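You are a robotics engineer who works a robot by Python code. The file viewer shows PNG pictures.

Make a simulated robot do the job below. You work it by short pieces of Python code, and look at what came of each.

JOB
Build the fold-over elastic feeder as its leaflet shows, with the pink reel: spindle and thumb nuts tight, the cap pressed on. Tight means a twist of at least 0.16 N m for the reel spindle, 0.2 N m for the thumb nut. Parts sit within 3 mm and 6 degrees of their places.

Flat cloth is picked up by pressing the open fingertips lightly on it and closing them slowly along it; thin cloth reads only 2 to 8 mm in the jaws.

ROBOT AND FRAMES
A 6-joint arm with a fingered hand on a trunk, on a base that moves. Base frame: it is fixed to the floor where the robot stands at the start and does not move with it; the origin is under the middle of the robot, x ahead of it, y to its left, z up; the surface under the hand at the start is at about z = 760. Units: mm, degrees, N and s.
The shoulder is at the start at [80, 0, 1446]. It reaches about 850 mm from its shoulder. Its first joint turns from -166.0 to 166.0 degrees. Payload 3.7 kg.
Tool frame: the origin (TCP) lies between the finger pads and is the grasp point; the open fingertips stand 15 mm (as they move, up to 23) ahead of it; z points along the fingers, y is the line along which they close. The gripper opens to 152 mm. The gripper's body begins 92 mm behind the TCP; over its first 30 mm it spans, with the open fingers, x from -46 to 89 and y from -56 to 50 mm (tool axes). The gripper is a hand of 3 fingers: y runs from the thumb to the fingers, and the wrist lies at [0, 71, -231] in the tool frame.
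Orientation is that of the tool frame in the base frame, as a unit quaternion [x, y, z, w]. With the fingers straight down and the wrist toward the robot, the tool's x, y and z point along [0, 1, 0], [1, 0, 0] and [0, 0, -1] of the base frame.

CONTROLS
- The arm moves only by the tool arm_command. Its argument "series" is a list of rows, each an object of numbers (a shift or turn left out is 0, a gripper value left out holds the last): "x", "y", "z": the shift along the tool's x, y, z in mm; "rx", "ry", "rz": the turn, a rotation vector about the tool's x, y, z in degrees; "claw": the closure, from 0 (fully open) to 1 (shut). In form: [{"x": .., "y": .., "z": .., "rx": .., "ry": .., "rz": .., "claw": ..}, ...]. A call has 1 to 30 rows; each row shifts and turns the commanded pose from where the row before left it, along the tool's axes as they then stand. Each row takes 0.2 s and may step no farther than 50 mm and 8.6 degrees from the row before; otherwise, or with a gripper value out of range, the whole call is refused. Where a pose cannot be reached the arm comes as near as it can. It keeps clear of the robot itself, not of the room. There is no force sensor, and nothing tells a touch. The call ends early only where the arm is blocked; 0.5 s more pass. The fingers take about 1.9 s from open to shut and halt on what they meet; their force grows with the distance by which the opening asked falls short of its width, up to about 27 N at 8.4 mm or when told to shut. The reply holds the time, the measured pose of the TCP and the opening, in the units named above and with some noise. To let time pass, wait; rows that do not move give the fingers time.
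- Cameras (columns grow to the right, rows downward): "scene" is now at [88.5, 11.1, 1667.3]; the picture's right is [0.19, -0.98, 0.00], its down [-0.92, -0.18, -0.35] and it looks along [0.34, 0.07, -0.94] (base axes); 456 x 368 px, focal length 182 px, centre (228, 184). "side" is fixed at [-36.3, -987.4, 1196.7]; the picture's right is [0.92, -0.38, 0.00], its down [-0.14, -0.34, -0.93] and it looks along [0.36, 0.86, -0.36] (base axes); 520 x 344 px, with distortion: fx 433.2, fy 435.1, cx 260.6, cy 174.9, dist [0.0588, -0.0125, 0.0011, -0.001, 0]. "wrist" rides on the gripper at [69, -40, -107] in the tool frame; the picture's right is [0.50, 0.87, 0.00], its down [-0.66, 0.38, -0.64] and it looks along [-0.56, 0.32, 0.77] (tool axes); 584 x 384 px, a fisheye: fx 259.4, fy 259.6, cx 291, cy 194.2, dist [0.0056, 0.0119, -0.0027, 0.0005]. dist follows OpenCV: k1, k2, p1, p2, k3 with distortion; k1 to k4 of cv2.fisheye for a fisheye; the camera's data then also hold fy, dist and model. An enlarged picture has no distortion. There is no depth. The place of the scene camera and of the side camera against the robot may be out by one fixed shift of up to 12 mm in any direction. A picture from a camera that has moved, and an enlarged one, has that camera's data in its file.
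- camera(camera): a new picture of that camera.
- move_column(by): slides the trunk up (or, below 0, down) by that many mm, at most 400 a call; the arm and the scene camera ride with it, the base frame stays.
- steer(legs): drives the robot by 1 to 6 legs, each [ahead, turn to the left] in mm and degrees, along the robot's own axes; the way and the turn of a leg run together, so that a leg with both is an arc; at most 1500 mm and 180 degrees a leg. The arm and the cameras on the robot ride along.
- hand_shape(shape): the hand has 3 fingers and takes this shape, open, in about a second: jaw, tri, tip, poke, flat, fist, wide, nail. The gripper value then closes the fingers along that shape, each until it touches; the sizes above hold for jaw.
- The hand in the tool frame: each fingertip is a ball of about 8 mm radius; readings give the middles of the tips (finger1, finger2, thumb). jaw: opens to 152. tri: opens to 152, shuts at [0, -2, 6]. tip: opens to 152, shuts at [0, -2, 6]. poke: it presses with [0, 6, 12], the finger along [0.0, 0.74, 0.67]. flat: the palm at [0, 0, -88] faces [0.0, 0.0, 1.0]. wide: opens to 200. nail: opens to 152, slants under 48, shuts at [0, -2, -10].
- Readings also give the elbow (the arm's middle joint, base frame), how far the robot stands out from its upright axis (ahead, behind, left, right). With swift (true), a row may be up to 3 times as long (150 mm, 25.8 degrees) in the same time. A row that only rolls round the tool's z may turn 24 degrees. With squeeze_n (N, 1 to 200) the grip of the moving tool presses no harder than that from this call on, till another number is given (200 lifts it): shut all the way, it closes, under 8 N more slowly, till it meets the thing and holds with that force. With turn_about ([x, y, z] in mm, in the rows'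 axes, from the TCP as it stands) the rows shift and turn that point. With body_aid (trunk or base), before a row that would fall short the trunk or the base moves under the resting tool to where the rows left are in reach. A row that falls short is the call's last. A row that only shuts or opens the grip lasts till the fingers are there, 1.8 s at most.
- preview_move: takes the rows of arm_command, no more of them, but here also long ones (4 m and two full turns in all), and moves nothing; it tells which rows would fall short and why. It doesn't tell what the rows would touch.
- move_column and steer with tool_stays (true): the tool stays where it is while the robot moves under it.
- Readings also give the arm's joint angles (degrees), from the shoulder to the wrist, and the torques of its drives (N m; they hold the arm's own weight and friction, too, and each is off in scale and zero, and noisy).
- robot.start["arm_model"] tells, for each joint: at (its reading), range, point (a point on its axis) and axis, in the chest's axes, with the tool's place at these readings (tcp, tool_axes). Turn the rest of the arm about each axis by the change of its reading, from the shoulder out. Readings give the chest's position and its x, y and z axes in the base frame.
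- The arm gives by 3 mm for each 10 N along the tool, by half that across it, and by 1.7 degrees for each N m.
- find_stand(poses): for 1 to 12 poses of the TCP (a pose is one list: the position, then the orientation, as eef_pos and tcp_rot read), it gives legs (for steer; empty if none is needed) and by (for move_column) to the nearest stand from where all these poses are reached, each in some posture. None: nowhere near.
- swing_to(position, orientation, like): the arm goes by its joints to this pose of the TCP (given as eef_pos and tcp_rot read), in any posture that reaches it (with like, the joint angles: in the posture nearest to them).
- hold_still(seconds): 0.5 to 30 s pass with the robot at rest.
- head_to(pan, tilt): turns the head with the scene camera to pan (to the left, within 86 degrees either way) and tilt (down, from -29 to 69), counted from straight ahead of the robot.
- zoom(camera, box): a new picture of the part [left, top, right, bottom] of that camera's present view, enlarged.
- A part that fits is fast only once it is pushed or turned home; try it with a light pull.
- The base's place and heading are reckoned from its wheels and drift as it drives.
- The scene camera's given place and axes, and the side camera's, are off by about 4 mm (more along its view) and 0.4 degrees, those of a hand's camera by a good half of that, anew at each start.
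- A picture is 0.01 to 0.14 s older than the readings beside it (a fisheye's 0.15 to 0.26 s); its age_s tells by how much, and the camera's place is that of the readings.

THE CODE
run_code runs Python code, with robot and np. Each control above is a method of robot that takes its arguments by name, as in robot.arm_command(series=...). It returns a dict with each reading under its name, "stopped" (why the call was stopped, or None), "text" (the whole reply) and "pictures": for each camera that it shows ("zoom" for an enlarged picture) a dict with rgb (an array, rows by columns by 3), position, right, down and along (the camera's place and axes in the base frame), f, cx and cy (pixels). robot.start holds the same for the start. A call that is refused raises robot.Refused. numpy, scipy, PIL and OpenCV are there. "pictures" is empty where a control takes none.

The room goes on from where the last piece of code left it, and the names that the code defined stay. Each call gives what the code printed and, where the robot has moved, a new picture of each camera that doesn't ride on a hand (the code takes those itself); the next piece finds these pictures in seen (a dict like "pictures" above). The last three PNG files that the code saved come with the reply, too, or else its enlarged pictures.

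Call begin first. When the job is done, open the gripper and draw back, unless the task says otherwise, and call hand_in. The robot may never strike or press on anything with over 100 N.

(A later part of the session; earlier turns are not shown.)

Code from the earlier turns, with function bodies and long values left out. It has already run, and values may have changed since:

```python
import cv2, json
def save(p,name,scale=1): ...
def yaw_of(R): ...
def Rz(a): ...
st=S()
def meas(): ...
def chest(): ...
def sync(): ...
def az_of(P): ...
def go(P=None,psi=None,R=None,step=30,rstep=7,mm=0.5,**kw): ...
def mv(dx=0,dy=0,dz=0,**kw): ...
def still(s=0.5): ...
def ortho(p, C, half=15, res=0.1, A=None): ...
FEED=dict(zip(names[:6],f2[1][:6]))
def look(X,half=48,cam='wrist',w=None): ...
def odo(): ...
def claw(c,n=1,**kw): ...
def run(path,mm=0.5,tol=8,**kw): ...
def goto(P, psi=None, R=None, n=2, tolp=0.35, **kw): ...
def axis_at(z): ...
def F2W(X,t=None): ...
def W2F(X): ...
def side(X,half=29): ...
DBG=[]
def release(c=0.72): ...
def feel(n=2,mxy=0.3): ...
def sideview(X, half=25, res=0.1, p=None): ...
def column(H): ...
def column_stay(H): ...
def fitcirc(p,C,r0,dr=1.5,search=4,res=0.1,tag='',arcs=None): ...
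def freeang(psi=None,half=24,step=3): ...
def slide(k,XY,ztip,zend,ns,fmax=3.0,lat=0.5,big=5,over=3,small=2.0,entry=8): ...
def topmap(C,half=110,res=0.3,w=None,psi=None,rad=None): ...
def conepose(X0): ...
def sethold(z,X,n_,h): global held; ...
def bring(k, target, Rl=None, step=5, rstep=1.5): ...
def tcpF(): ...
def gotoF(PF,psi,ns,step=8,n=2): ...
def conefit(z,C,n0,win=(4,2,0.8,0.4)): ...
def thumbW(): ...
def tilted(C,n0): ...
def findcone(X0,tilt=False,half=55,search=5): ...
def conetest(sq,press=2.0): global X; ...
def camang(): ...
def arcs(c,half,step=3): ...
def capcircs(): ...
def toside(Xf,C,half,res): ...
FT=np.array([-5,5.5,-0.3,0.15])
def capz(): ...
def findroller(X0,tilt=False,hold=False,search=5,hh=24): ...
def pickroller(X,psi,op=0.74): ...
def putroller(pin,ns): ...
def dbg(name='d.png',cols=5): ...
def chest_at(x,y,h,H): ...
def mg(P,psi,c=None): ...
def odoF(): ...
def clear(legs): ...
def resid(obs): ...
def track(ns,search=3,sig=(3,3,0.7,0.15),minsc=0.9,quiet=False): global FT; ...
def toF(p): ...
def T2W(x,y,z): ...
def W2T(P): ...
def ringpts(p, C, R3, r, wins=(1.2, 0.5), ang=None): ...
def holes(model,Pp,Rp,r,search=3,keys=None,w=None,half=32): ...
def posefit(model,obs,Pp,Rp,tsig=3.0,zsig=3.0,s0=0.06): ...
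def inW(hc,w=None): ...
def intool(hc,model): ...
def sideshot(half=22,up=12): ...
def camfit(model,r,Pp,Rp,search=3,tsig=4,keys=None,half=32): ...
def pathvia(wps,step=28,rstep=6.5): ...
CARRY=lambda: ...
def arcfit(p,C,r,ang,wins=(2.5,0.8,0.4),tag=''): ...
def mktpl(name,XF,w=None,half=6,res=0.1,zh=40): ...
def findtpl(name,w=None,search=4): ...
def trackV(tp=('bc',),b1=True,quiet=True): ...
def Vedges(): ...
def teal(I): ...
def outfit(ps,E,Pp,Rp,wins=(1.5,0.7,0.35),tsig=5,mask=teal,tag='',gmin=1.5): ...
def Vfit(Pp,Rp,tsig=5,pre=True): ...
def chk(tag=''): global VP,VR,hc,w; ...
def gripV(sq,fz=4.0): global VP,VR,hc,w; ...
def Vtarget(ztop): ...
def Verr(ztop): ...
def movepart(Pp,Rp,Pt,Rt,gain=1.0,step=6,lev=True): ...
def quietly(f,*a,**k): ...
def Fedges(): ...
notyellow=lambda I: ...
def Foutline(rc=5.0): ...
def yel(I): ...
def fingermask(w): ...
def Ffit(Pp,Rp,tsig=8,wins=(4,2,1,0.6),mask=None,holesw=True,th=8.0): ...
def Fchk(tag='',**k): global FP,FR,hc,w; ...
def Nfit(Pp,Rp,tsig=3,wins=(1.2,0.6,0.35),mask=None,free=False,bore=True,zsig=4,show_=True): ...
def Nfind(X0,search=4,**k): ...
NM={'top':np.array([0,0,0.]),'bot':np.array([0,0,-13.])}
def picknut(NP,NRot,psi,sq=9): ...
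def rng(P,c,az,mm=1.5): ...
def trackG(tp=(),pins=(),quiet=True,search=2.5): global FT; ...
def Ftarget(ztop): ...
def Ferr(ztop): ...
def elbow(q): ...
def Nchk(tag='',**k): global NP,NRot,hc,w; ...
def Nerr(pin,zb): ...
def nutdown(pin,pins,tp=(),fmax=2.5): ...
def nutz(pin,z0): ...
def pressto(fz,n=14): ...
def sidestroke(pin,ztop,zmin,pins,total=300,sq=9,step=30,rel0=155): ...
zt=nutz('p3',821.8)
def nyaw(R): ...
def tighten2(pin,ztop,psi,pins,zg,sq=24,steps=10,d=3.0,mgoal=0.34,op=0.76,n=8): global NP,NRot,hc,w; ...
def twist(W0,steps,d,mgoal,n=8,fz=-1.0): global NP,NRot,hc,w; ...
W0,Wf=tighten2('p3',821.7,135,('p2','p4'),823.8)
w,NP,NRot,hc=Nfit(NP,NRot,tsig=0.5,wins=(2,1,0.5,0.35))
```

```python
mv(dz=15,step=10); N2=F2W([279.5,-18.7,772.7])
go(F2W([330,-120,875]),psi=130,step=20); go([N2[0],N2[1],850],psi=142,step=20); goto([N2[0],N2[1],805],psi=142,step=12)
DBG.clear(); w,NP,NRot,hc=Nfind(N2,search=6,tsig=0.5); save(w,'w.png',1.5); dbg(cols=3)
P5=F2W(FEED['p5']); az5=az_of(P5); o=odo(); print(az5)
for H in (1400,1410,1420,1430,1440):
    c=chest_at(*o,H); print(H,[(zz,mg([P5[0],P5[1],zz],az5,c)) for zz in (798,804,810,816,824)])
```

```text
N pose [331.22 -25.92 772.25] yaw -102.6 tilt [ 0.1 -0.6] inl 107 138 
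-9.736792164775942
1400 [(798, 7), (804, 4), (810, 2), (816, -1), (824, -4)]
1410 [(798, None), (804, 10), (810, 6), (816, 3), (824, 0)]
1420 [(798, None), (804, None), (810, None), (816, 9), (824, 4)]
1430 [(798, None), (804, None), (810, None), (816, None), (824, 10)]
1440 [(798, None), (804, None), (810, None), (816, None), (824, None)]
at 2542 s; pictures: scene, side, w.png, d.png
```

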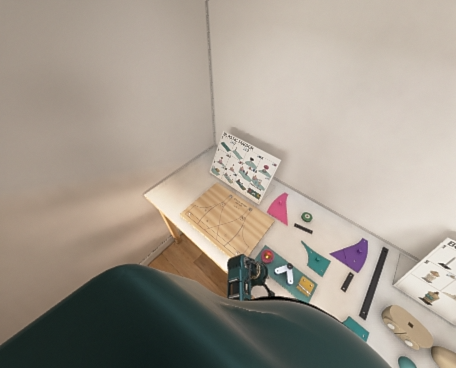

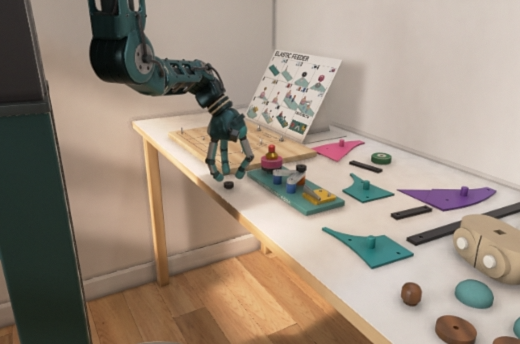

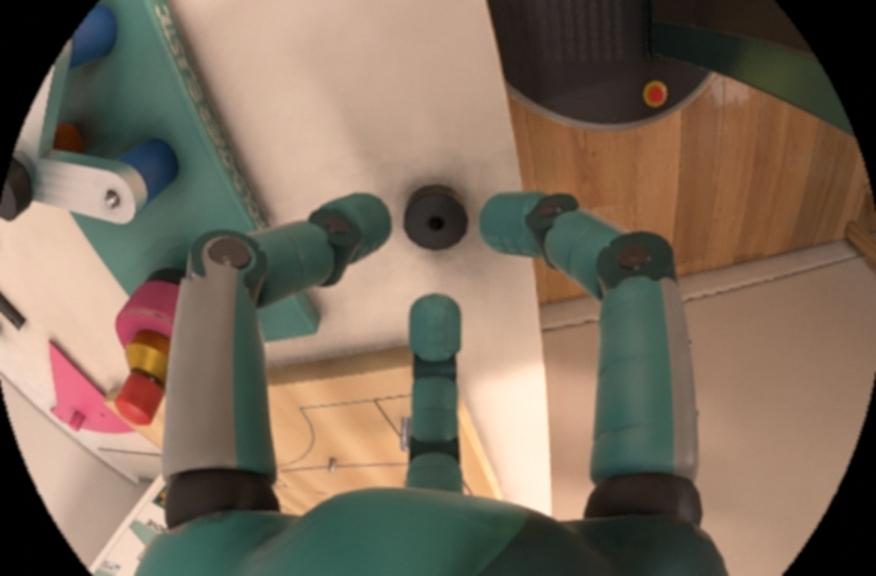

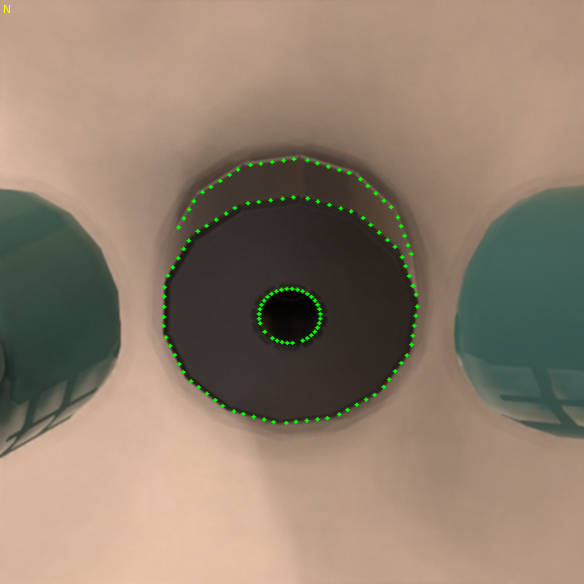

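```python
import inspect
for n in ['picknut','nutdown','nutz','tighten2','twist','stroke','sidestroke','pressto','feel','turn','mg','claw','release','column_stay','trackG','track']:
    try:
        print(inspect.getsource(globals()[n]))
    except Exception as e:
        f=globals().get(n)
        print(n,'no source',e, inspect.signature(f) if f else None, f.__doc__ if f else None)
print(NP, P5, az5, FT)
```

```text
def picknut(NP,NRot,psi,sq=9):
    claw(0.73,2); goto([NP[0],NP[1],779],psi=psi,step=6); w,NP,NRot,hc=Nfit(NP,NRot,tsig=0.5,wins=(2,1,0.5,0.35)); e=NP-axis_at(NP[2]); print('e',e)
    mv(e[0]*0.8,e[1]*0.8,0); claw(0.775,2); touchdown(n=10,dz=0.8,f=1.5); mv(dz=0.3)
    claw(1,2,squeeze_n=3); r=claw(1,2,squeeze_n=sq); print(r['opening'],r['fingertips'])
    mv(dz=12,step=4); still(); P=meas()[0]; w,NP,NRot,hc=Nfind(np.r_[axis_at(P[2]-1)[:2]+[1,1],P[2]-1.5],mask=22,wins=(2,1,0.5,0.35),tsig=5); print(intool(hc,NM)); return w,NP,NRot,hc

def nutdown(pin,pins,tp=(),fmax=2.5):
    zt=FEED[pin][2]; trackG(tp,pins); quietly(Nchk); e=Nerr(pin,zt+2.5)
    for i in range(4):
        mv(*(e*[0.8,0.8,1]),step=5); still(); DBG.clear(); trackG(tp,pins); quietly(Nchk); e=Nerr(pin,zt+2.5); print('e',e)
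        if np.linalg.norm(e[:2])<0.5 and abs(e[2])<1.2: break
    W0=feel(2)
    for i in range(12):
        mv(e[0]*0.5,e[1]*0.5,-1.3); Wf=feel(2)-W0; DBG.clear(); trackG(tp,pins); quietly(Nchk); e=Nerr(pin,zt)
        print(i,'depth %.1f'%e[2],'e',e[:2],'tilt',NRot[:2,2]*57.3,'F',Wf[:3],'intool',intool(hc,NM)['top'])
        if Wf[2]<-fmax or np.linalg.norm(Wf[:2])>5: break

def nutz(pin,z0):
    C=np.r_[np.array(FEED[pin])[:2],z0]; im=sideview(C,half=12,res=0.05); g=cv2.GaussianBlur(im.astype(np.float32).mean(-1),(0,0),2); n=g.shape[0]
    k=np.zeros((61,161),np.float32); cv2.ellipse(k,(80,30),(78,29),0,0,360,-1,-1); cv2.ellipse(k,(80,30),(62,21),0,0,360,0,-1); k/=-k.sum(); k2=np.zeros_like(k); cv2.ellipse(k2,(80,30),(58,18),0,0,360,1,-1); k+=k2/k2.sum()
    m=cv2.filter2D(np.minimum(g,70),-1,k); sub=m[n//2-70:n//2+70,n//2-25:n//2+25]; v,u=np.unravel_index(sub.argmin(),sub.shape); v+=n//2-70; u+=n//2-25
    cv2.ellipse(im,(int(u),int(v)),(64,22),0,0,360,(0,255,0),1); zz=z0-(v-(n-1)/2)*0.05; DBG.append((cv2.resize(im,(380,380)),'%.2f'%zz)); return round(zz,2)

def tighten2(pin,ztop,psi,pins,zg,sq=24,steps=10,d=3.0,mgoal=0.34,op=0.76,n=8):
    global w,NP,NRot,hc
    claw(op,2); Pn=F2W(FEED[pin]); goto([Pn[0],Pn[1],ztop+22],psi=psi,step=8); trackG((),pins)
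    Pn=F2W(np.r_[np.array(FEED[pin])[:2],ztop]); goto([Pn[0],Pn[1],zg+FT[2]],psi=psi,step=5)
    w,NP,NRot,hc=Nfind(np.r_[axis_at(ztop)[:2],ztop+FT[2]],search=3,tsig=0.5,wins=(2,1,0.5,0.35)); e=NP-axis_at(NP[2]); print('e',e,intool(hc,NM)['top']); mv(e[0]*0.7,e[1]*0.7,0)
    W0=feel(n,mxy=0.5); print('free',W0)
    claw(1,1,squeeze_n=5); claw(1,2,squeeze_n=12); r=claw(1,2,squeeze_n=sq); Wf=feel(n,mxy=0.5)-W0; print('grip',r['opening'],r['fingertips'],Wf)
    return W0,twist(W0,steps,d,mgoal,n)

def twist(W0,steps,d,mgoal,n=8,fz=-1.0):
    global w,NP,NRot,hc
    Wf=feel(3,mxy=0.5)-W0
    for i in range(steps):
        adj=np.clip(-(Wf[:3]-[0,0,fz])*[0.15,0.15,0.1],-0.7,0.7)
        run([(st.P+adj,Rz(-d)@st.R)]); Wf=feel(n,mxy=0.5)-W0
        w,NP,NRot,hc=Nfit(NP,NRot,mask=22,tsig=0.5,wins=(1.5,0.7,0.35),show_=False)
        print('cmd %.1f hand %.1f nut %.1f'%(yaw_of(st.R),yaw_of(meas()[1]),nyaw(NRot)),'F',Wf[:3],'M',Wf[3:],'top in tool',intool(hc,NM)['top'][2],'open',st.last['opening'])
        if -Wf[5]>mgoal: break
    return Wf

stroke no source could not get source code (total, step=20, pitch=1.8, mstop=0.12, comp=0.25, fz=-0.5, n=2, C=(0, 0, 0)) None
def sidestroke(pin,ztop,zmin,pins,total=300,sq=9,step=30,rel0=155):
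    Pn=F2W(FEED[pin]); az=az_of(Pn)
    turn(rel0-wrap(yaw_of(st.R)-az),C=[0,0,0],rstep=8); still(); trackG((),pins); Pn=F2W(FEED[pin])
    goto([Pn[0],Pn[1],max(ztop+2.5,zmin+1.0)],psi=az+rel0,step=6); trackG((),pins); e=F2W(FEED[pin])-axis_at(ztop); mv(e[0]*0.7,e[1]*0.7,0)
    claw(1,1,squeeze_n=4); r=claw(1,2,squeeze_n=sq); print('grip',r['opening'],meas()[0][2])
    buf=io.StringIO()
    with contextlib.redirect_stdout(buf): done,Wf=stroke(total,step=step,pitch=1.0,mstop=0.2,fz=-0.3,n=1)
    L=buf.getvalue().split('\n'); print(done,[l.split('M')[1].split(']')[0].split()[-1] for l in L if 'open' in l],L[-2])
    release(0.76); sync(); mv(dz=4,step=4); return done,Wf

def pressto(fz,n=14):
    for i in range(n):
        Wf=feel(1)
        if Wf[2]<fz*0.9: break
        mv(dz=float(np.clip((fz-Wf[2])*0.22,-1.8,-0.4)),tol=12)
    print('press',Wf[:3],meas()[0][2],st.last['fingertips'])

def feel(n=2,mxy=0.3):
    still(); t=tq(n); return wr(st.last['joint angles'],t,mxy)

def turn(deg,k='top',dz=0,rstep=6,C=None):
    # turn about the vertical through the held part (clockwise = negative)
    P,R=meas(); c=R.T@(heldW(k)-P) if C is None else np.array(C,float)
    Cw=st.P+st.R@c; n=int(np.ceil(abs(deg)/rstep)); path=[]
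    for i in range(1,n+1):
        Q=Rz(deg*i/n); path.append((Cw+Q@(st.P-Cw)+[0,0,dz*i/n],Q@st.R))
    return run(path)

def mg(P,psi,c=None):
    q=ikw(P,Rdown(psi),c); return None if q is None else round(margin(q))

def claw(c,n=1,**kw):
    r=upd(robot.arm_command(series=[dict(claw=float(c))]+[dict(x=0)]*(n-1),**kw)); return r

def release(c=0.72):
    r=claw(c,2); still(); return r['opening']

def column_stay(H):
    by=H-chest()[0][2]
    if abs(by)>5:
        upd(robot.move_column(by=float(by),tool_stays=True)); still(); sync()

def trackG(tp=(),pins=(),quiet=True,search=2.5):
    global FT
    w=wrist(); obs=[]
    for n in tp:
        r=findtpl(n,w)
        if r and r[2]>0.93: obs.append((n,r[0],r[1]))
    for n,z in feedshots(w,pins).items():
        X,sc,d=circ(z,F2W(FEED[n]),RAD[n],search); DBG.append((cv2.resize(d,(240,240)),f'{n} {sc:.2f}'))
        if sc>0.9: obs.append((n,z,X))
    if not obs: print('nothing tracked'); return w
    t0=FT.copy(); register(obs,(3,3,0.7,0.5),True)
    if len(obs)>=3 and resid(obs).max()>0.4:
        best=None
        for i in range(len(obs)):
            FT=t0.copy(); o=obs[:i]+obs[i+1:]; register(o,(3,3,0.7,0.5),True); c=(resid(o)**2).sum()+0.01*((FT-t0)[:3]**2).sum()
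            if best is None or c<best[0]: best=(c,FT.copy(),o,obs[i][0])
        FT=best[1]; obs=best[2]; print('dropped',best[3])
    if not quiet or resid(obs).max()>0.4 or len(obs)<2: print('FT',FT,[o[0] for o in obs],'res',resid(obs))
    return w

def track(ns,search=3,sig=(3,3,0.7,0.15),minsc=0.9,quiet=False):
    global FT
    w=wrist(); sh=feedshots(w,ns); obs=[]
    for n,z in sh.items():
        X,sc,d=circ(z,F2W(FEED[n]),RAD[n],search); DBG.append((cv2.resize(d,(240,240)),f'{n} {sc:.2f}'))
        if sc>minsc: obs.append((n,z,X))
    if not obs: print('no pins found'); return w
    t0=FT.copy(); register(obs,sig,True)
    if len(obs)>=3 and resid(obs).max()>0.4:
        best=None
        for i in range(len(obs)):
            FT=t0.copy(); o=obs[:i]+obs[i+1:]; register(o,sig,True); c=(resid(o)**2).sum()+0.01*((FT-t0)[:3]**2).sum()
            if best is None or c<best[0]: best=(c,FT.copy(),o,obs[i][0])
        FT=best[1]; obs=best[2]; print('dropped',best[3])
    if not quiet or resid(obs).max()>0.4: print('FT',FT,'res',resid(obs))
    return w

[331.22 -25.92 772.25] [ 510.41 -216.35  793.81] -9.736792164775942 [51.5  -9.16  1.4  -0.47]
at 2542 s; pictures: none, as the robot has not moved
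```

```python
DBG.clear(); w,NP,NRot,hc=picknut(NP,NRot,142); print(meas()[0], NP); dbg(3)
```

```text
N pose [332.3  -25.88 771.98] yaw -102.5 tilt [ 0.01 -0.61] inl 107 140 
e [ 1.08 -1.37  0.  ]
z 779.1 Fz -0.4 34.8
z 777.7 Fz -0.5 34.8
z 777.7 Fz -0.5 34.8
z 776.1 Fz -0.1 34.8
z 776.1 Fz 0.1 34.8
z 775.7 Fz -3.1 34.7
23.5 [[15.8, 9.4, 5.9], [-17.5, 9.5, 6.1], [-0.1, -19.5, 5.4]]
N pose [332.49 -26.12 785.18] yaw -99.6 tilt [ 0.2  -0.64] inl 74 98 
{'top': array([-0.4 ,  1.12, -0.13]), 'bot': array([-0.47,  1.28, 12.87])}
[330.4 -27.1 788.5] [332.49 -26.12 785.18]
Traceback (most recent call last):
  File "code204", line 1, in <module>
    DBG.clear(); w,NP,NRot,hc=picknut(NP,NRot,142); print(meas()[0], NP); dbg(3)
                                                                          ~~~^^^
  File "code121", line 4, in dbg
    sheet(ims,name,cols=cols,labels=[d[1] for d in D]); DBG.clear()
    ~~~~~^^^^^^^^^^^^^^^^^^^^^^^^^^^^^^^^^^^^^^^^^^^^^
  File "code10", line 26, in sheet
    o.save(name)
    ~~~~~~^^^^^^
ValueError: unknown file extension:
at 2562 s; pictures: scene, side, 5584_zoom.png, 5614_zoom.png, 5616_zoom.png
```

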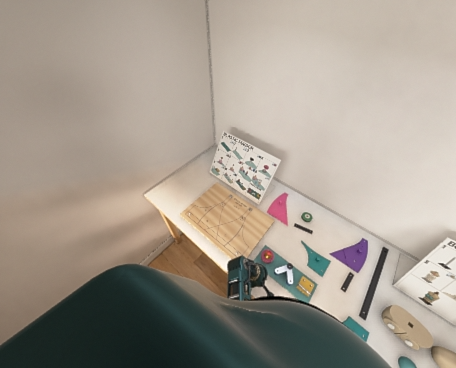

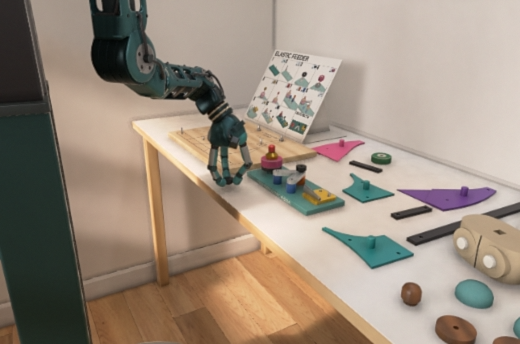

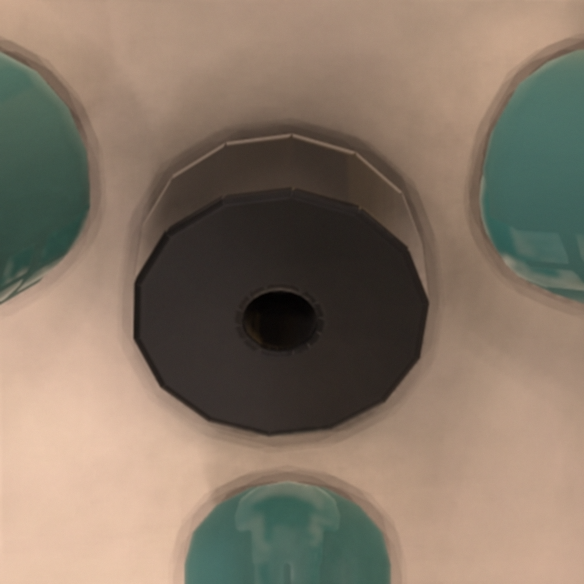

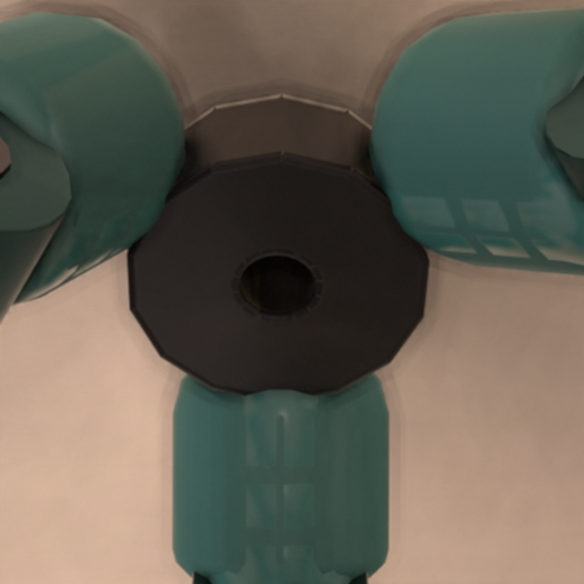

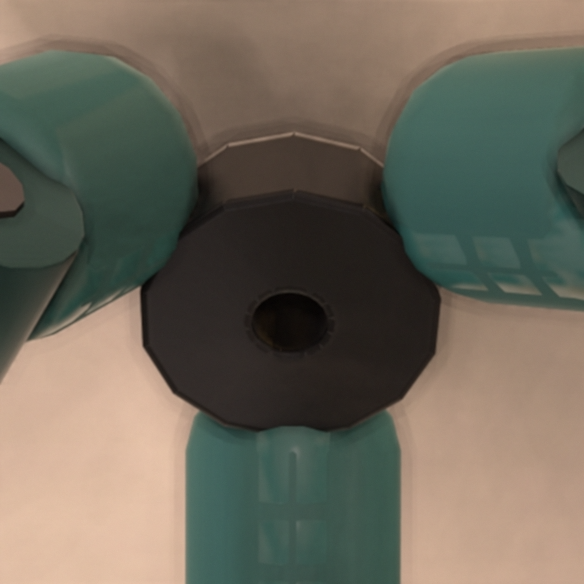

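```python
DBG.clear()
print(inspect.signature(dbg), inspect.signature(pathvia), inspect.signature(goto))
print(chest()[0], st.P, yaw_of(st.R))
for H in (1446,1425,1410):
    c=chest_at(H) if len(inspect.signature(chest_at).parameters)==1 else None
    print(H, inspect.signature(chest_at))
print(FEED)
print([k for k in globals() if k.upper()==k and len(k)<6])
```

```text
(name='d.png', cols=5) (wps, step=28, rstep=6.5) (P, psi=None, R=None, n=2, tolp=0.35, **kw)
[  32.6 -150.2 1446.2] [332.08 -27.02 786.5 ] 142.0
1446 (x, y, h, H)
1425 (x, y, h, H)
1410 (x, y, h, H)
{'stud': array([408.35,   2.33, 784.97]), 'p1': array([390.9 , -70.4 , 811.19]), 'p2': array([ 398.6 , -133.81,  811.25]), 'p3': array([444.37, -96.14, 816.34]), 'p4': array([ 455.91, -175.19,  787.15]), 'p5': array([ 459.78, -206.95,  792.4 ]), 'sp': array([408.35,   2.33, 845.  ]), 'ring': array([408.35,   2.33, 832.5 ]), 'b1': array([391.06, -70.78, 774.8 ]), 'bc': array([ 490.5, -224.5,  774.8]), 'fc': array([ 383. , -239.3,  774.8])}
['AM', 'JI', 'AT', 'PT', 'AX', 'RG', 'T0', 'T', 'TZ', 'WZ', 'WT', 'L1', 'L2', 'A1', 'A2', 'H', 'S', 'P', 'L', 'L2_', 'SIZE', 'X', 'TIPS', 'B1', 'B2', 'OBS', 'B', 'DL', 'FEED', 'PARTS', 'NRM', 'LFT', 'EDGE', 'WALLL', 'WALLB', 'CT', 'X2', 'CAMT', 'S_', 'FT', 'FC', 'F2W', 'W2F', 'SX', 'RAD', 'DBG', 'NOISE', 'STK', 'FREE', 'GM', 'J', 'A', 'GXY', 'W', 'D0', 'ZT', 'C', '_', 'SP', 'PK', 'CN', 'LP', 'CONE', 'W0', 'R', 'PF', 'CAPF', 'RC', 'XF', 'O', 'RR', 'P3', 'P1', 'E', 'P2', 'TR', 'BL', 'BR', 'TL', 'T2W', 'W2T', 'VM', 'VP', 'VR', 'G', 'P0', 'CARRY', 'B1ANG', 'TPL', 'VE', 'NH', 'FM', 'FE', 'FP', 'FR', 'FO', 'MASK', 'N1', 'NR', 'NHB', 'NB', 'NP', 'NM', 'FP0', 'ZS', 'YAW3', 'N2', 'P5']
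at 2562 s; pictures: none, as the robot has not moved
```

```python
mv(dz=83,step=20)
Q=F2W([330,-120,870]); 
pathvia([([Q[0],Q[1],868],115)])
column_stay(1425); print(chest()[0])
P5=F2W(FEED['p5'])
pathvia([([P5[0]-20,P5[1]-5,862],90),([P5[0],P5[1],850],85)]); still()
column_stay(1410); print(chest()[0], meas()[0])
DBG.clear(); w=trackG(('fc','bc'),('p2','p4','p5','p1'),quiet=False); save(w['rgb'],'w.png'); dbg(cols=4)
```

```text
[  32.7 -148.3 1428.7]
[  33.6 -149.3 1408.6] [331.  -26.4 868.3]
FT [50.07 -7.5   1.36 -0.48] ['p1'] res [0.]
at 2567 s; pictures: scene, side, w.png, d.png
```

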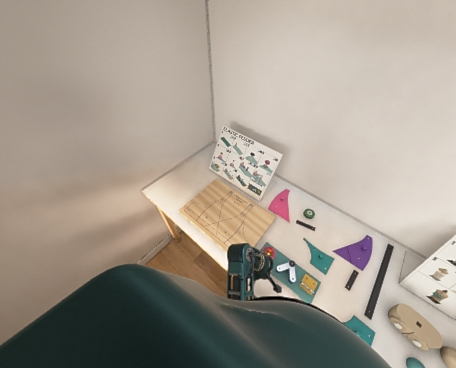

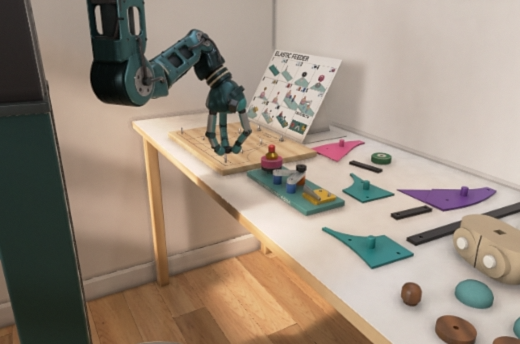

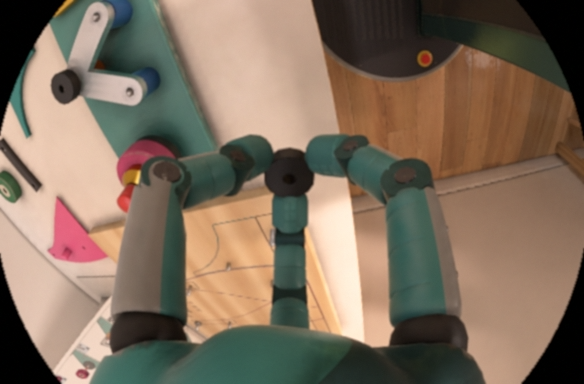

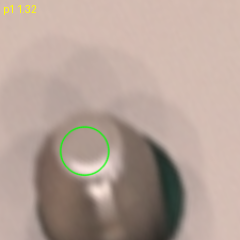

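```python
sync(); Q=F2W([330,-120,870]); P5=F2W(FEED['p5'])
path=pathvia([([Q[0],Q[1],868],115),([P5[0]-20,P5[1]-5,862],90),([P5[0],P5[1],850],85)]); print(len(path), path[-1][0])
run(path); still(); print(meas()[0], yaw_of(meas()[1]))
DBG.clear(); w=trackG(('fc','bc'),('p2','p4','p5','p1'),quiet=False); save(w['rgb'],'w.png'); dbg(cols=4)
```

```text
12 [ 508.96 -214.7   850.  ]
[ 507.6 -215.6  850.4] 84.61298991376106
FT [51.69 -8.13 -1.06 -0.37] ['fc', 'p2', 'p5'] res [0.12 0.08 0.08]
at 2570 s; pictures: scene, side, w.png, d.png
```

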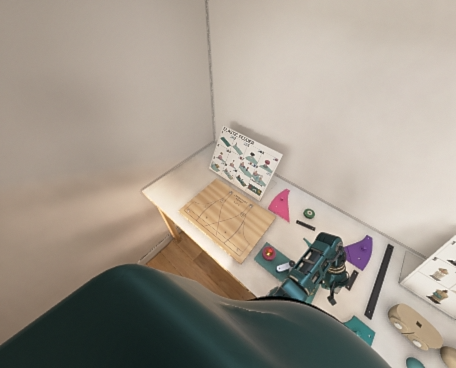

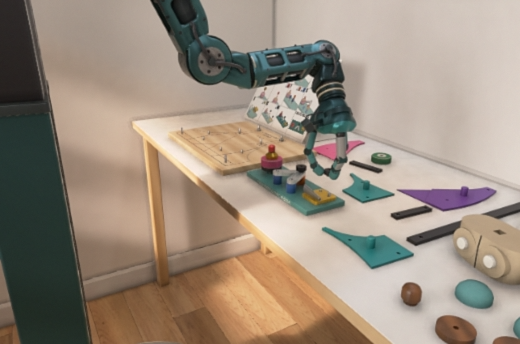

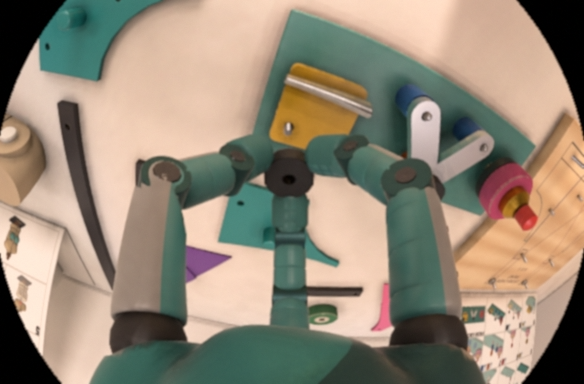

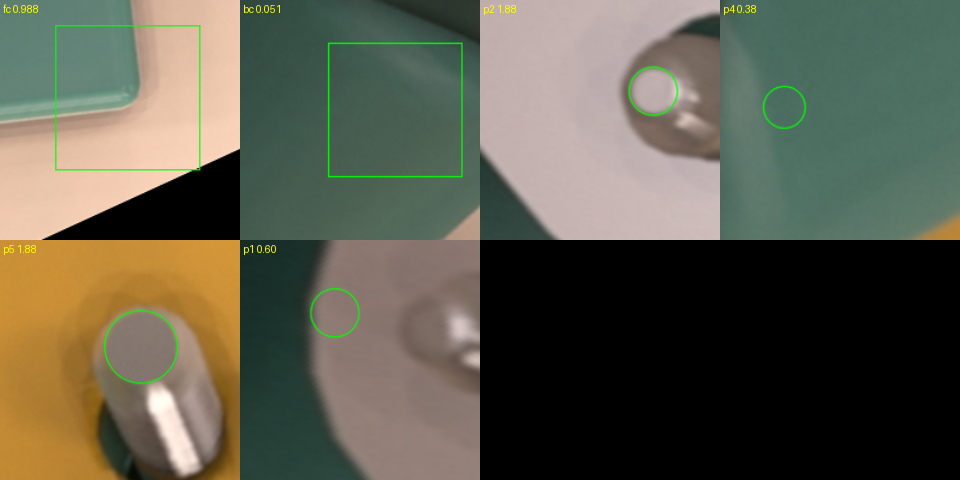

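```python
P5=F2W(FEED['p5']); goto([P5[0],P5[1],828],psi=85,step=8)
DBG.clear(); w=trackG(('fc',),('p2','p5','p1'),quiet=False); Nchk(); print(Nerr('p5',FEED['p5'][2]+2.5)); 
goto([P5[0],P5[1],815],psi=85,step=5)
w=trackG(('fc','bc'),('p2','p4','p1'),quiet=False); Nchk(); print(Nerr('p5',FEED['p5'][2]+2.5)); 
save(w['rgb'],'w.png'); dbg(cols=5)
```

```text
dropped p1
FT [53.21 -8.5  -0.36 -0.21] ['p2', 'p5'] res [0.01 0.01]
>>  top F [ 460.18 -205.22  825.92] yaw -155.2 tilt [1.26 0.18] intool [-0.85  0.86 -0.45] 23.2
[ -0.12  -1.69 -18.02]
FT [53.23 -6.5  -2.24 -0.71] ['p2', 'p1'] res [0.06 0.08]
>>  top F [ 460.74 -205.83  814.62] yaw -155.6 tilt [0.34 0.12] intool [-0.84  0.67 -0.42] 23.3
[-0.9  -1.08 -6.72]
at 2576 s; pictures: scene, side, w.png, d.png
```

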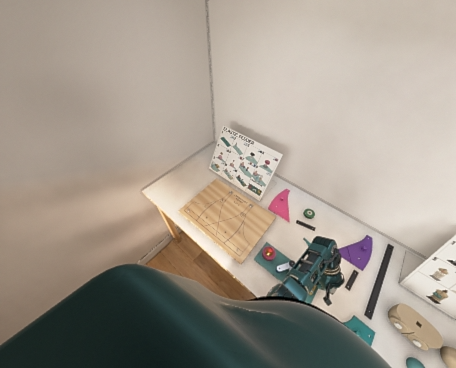

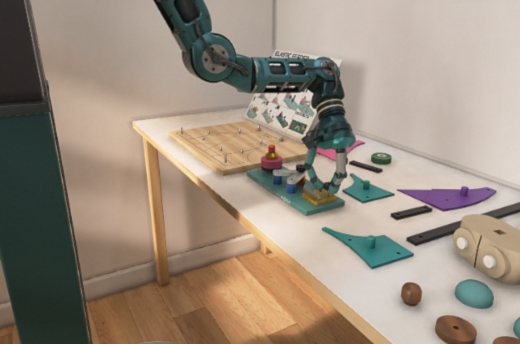

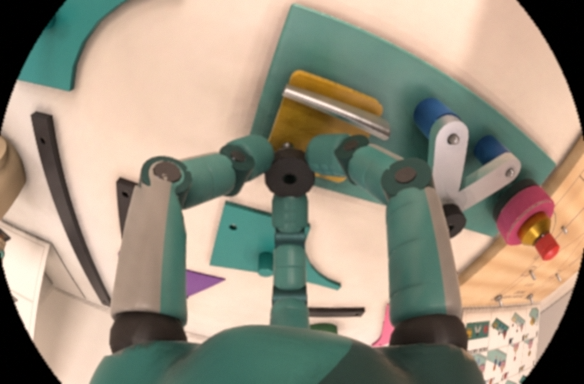

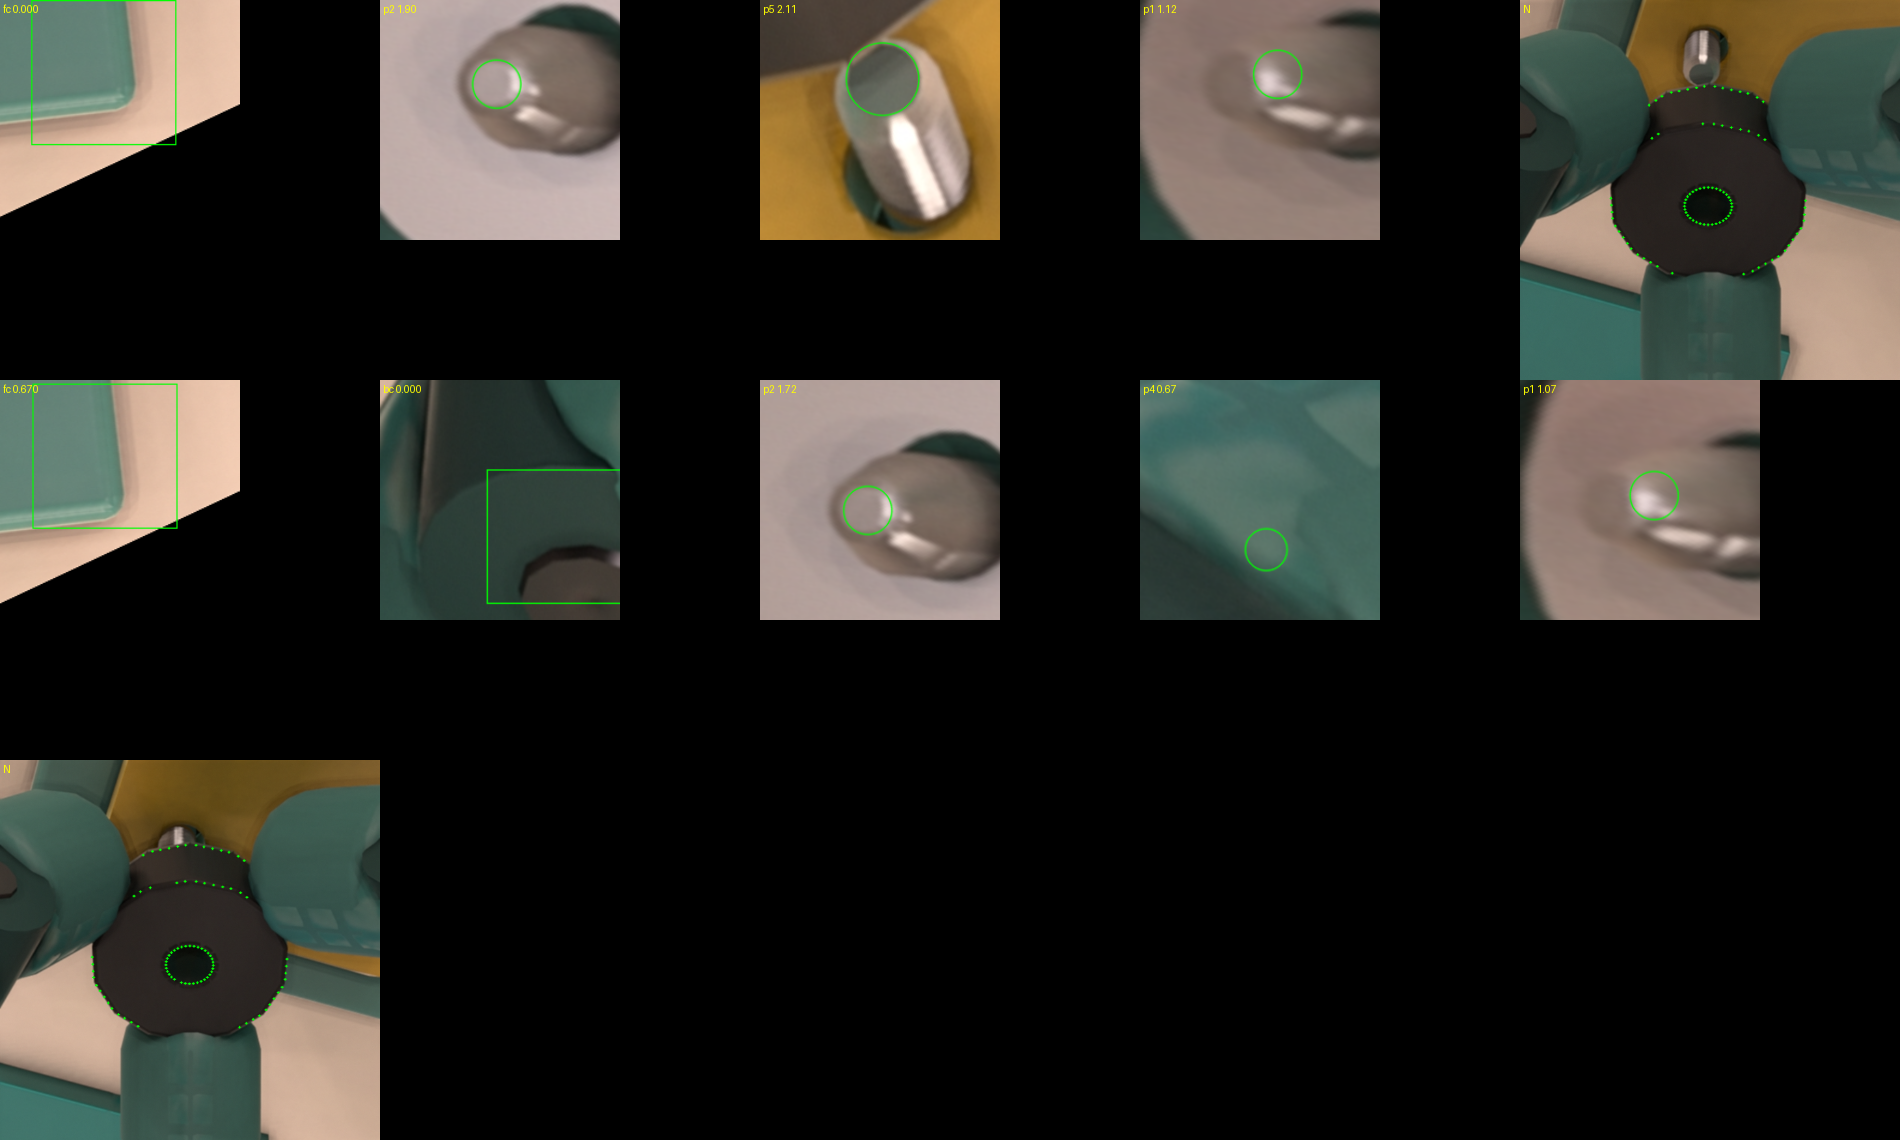

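```python
FT=np.array([53.21,-8.5,-0.36,-0.21]); P5=F2W(FEED['p5']); goto([P5[0]+0.3,P5[1]-1.3,829],psi=85,step=5); still()
DBG.clear(); w=trackG((),('p2','p5'),quiet=False); Nchk(); print(Nerr('p5',FEED['p5'][2]+2.5))
C=F2W([430,-200,783]); z=look(C,half=100,w=w); im=ortho(z,C,60,0.15).copy()
for x in range(380,490,10):
    for y in range(-250,-140,10):
        X=F2W([x,y,783]); u=(C[1]-X[1])/0.15+399.5; v=(C[0]-X[0])/0.15+399.5; cv2.circle(im,(int(u),int(v)),1,(255,255,255),-1)
        if x%20==0 and y%20==0: cv2.putText(im,f'{x},{y}',(int(u)+2,int(v)-2),0,0.35,(255,255,255),1)
save(im,'o.png'); dbg(cols=4)
```

```text
FT [52.14 -7.63 -0.57 -0.36] ['p2', 'p5'] res [0.   0.01]
>>  top F [ 462.53 -206.74  826.43] yaw -155.5 tilt [ 0.16 -0.11] intool [-0.75  0.57 -0.34] 23.6
[ -2.72  -0.22 -18.53]
at 2579 s; pictures: scene, side, o.png, d.png
```

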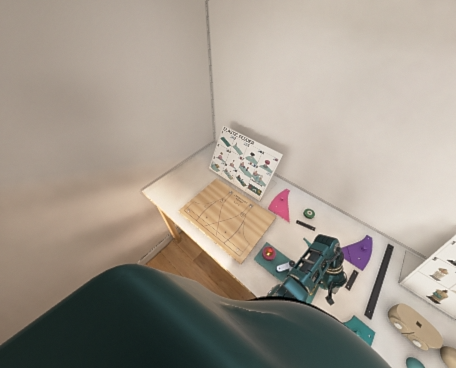

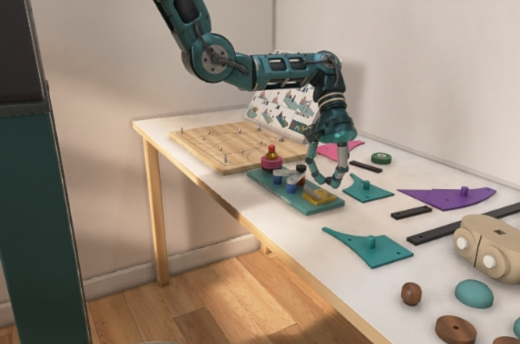

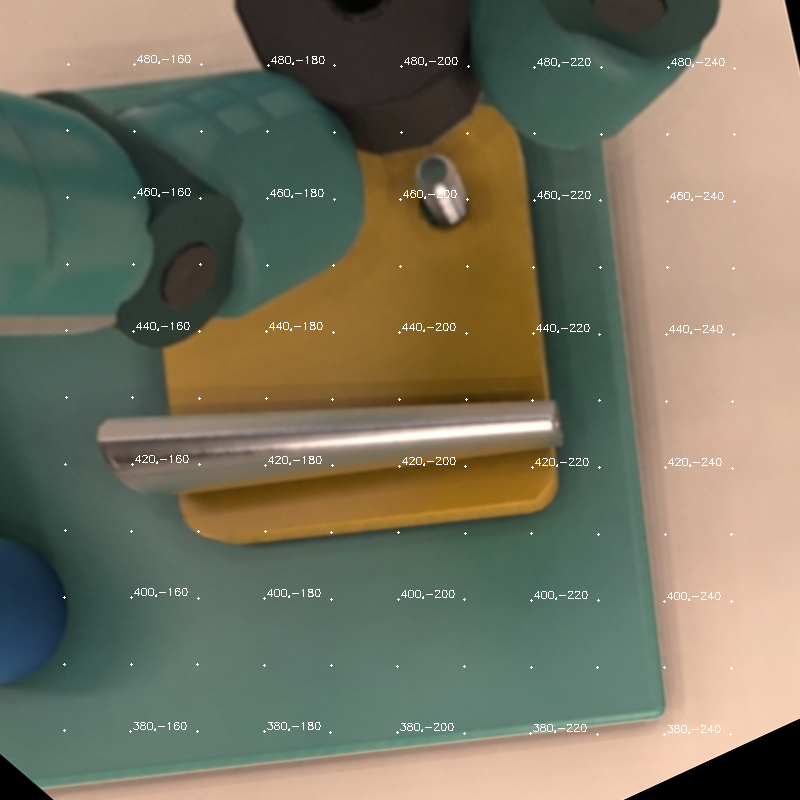

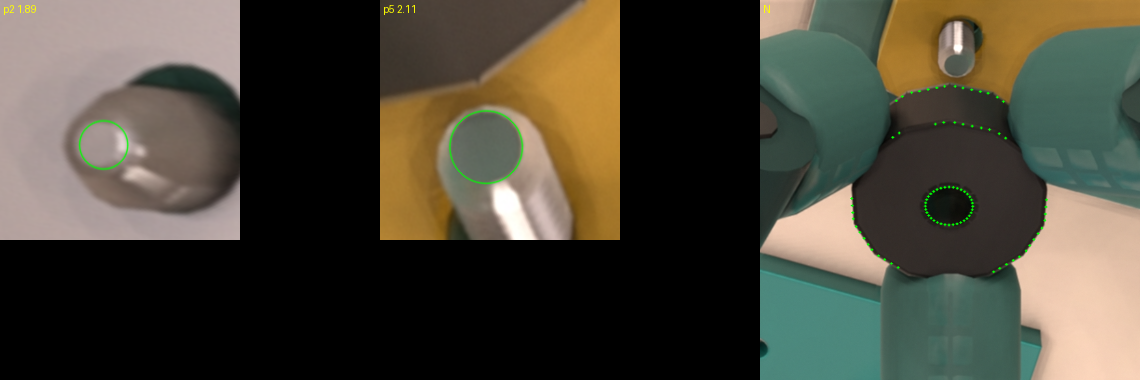

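```python
DBG.clear(); w=trackG(('fc',),('p2','p5'),quiet=False)
mktpl('ya',[414,-222,782.5],w,half=4); mktpl('yb',[410.5,-170,782.5],w,half=5); mktpl('fd',[383.5,-238.5,774.8],w,half=3.5)
Nchk(); e=Nerr('p5',FEED['p5'][2]+2.5); print(e); mv(e[0]*0.8,e[1]*0.8,-3); still()
w=trackG(('ya','yb','fd'),('p2','p5'),quiet=False); Nchk(); e=Nerr('p5',FEED['p5'][2]+2.5); print(e)
mv(e[0]*0.8,e[1]*0.8,-10); still()
w=trackG(('ya','yb','fd'),('p2',),quiet=False); Nchk(); e=Nerr('p5',FEED['p5'][2]+2.5); print(e)
dbg(cols=5)
```

```text
FT [52.16 -7.67 -0.62 -0.39] ['p2', 'p5'] res [0. 0.]
>>  top F [ 462.56 -206.68  826.47] yaw -155.7 tilt [ 0.08 -0.  ] intool [-0.75  0.58 -0.33] 23.6
[ -2.76  -0.26 -18.57]
FT [52.33 -9.07  0.02 -0.37] ['ya', 'yb', 'p2', 'p5'] res [0.05 0.02 0.01 0.05]
>>  top F [ 461.43 -206.6   824.25] yaw -155.4 tilt [0.75 0.34] intool [-0.6   0.67 -0.14] 23.6
[ -1.48  -0.27 -16.35]
FT [52.57 -9.12 -0.11 -0.51] ['ya', 'yb', 'p2'] res [0.02 0.05 0.02]
>>  top F [ 459.33 -205.97  813.96] yaw -154.9 tilt [0.51 0.45] intool [-0.67  0.9  -0.32] 24.0
[ 0.56 -0.88 -6.06]
at 2582 s; pictures: scene, side, d.png
```

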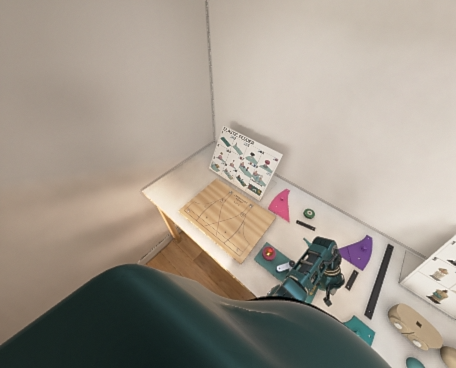

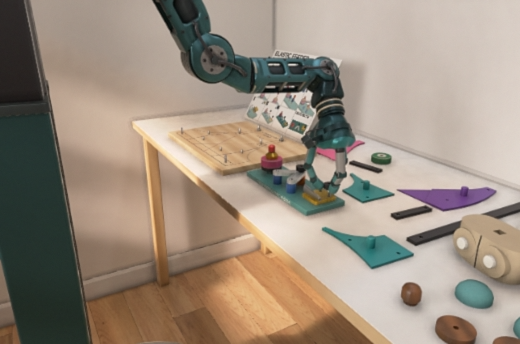

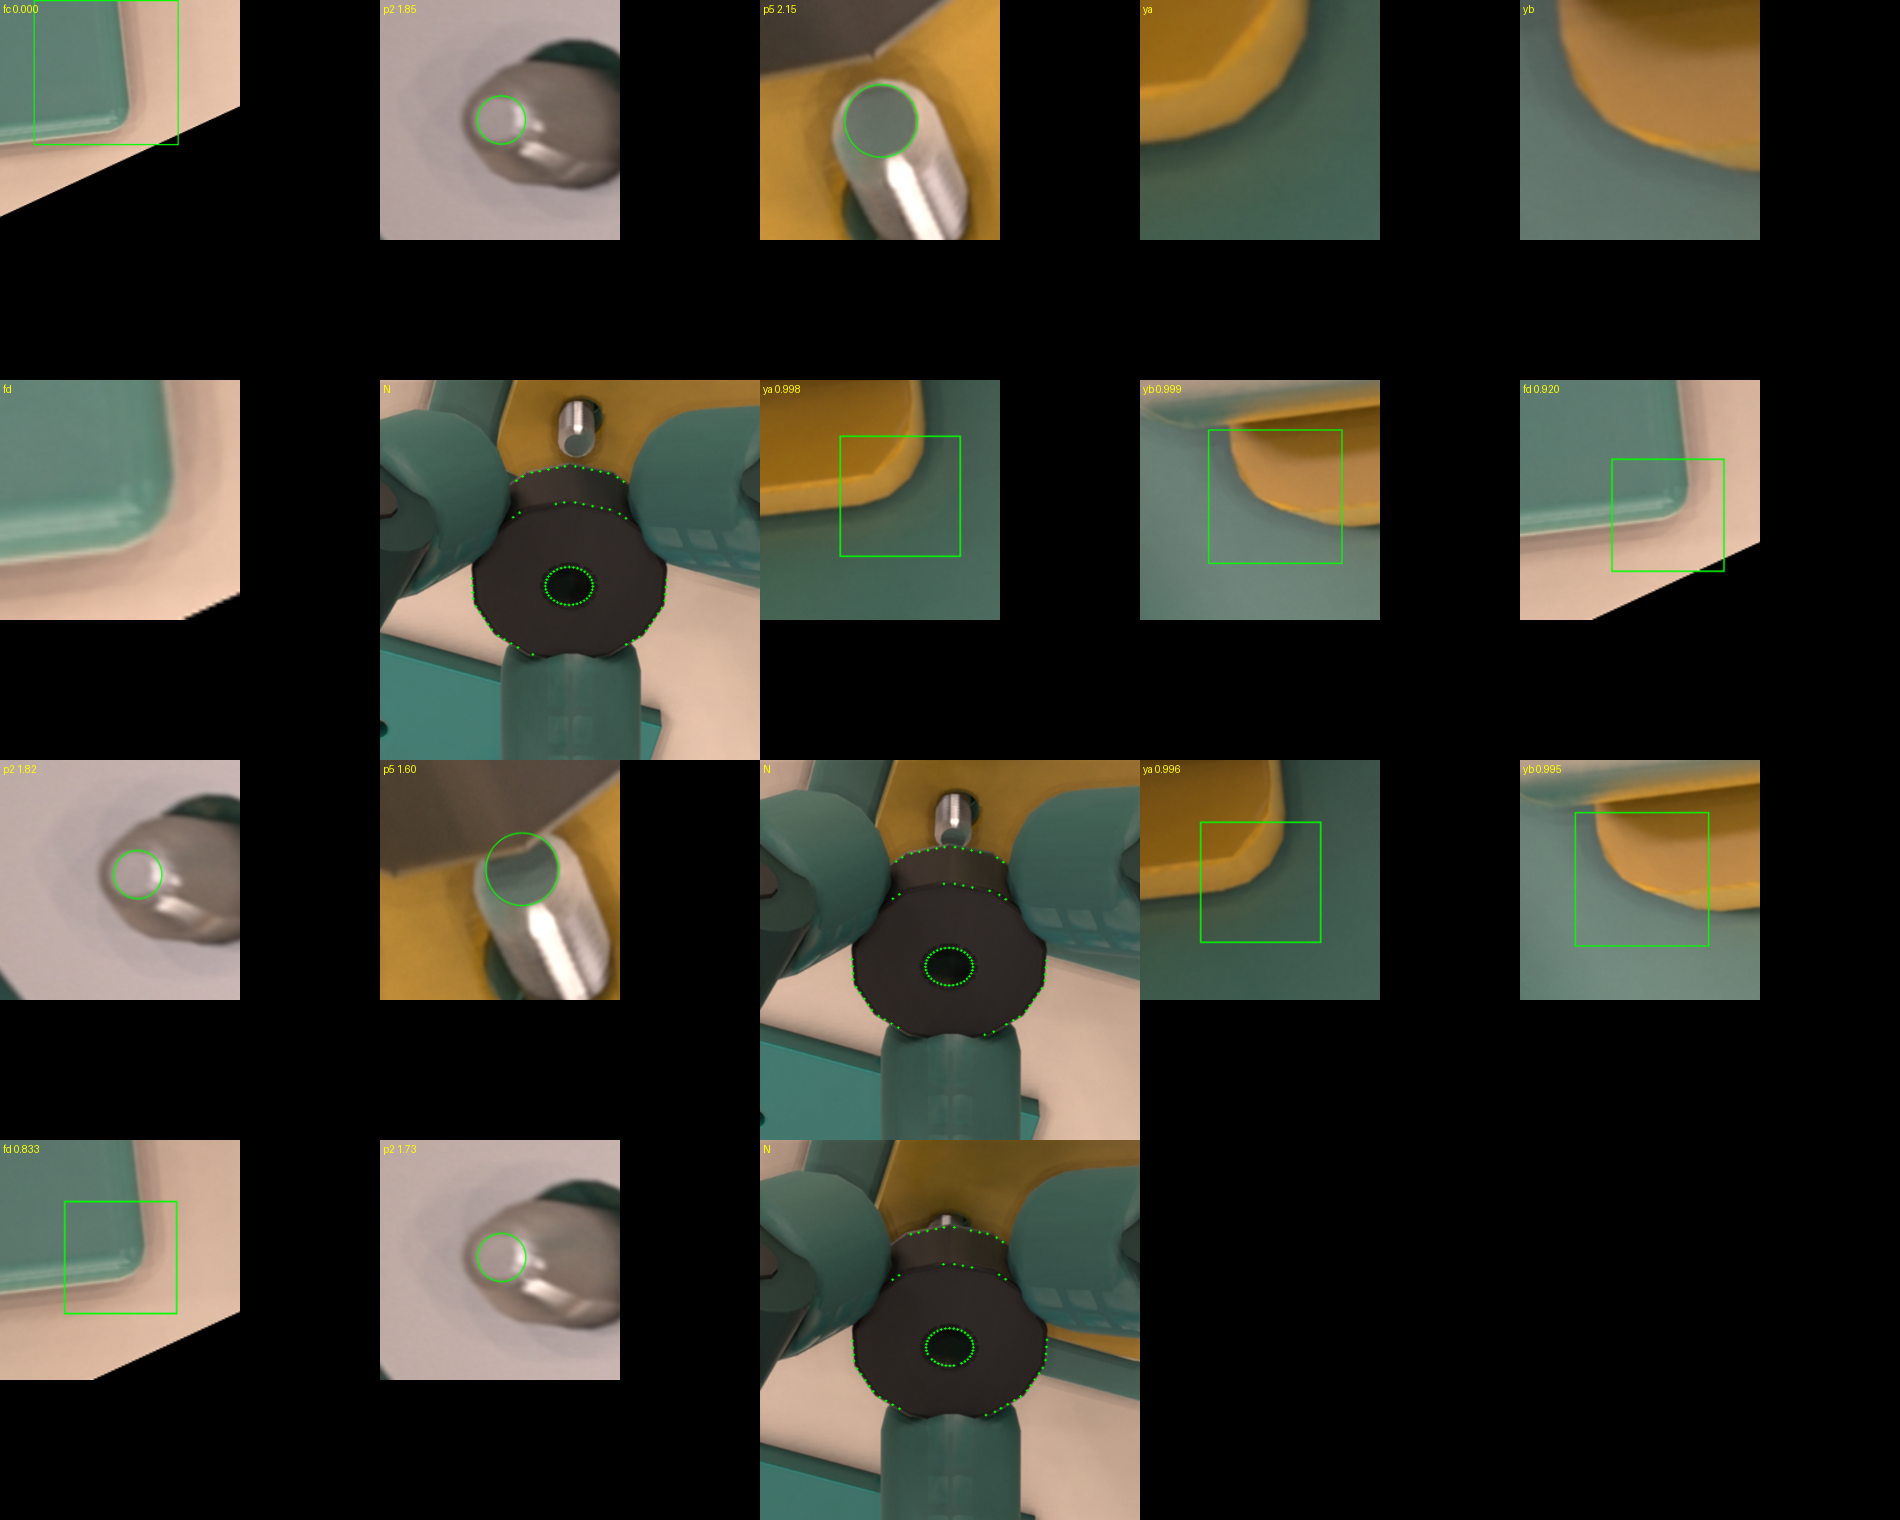

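```python
DBG.clear(); nutdown('p5',('p2',),('ya','yb')); print(meas()[0], W2F(NP))
DBG.append((cv2.resize(sideview(np.r_[np.array(FEED['p5'])[:2],795],half=25),(500,500)),'side')); dbg(cols=5)
```

```text
e [-0.23 -0.03 -0.34]
0 depth -1.7 e [-0.27 -0.11] tilt [0.24 0.08] F [-0.4  -0.24  0.19] intool [-0.6   0.72 -0.27]
1 depth 0.3 e [-0.22 -0.21] tilt [0.51 0.44] F [-0.37 -0.44  0.46] intool [-0.73  0.77 -0.1 ]
2 depth 1.2 e [-0.04  0.02] tilt [0.68 0.61] F [-0.61 -0.17  0.58] intool [-0.8   0.67 -0.24]
3 depth 0.7 e [1.44 0.5 ] tilt [2.36 0.6 ] F [ 0.44 -0.16 -0.2 ] intool [ 0.26 -0.19 -1.99]
4 depth 2.4 e [1.74 0.63] tilt [2.52 1.41] F [2.66 0.99 1.41] intool [ 0.64  0.03 -1.91]
5 depth 4.8 e [ 0.09 -0.39] tilt [1.08 0.67] F [ 2.91  0.24 -0.6 ] intool [-0.13  0.85 -0.67]
6 depth 2.9 e [1.54 0.46] tilt [2.61 1.32] F [ 3.06  0.17 -2.59] intool [ 1.04  0.2  -2.56]
[ 511.3 -215.7  803.4] [ 458.83 -207.13  802.47]
at 2596 s; pictures: scene, side, d.png
```

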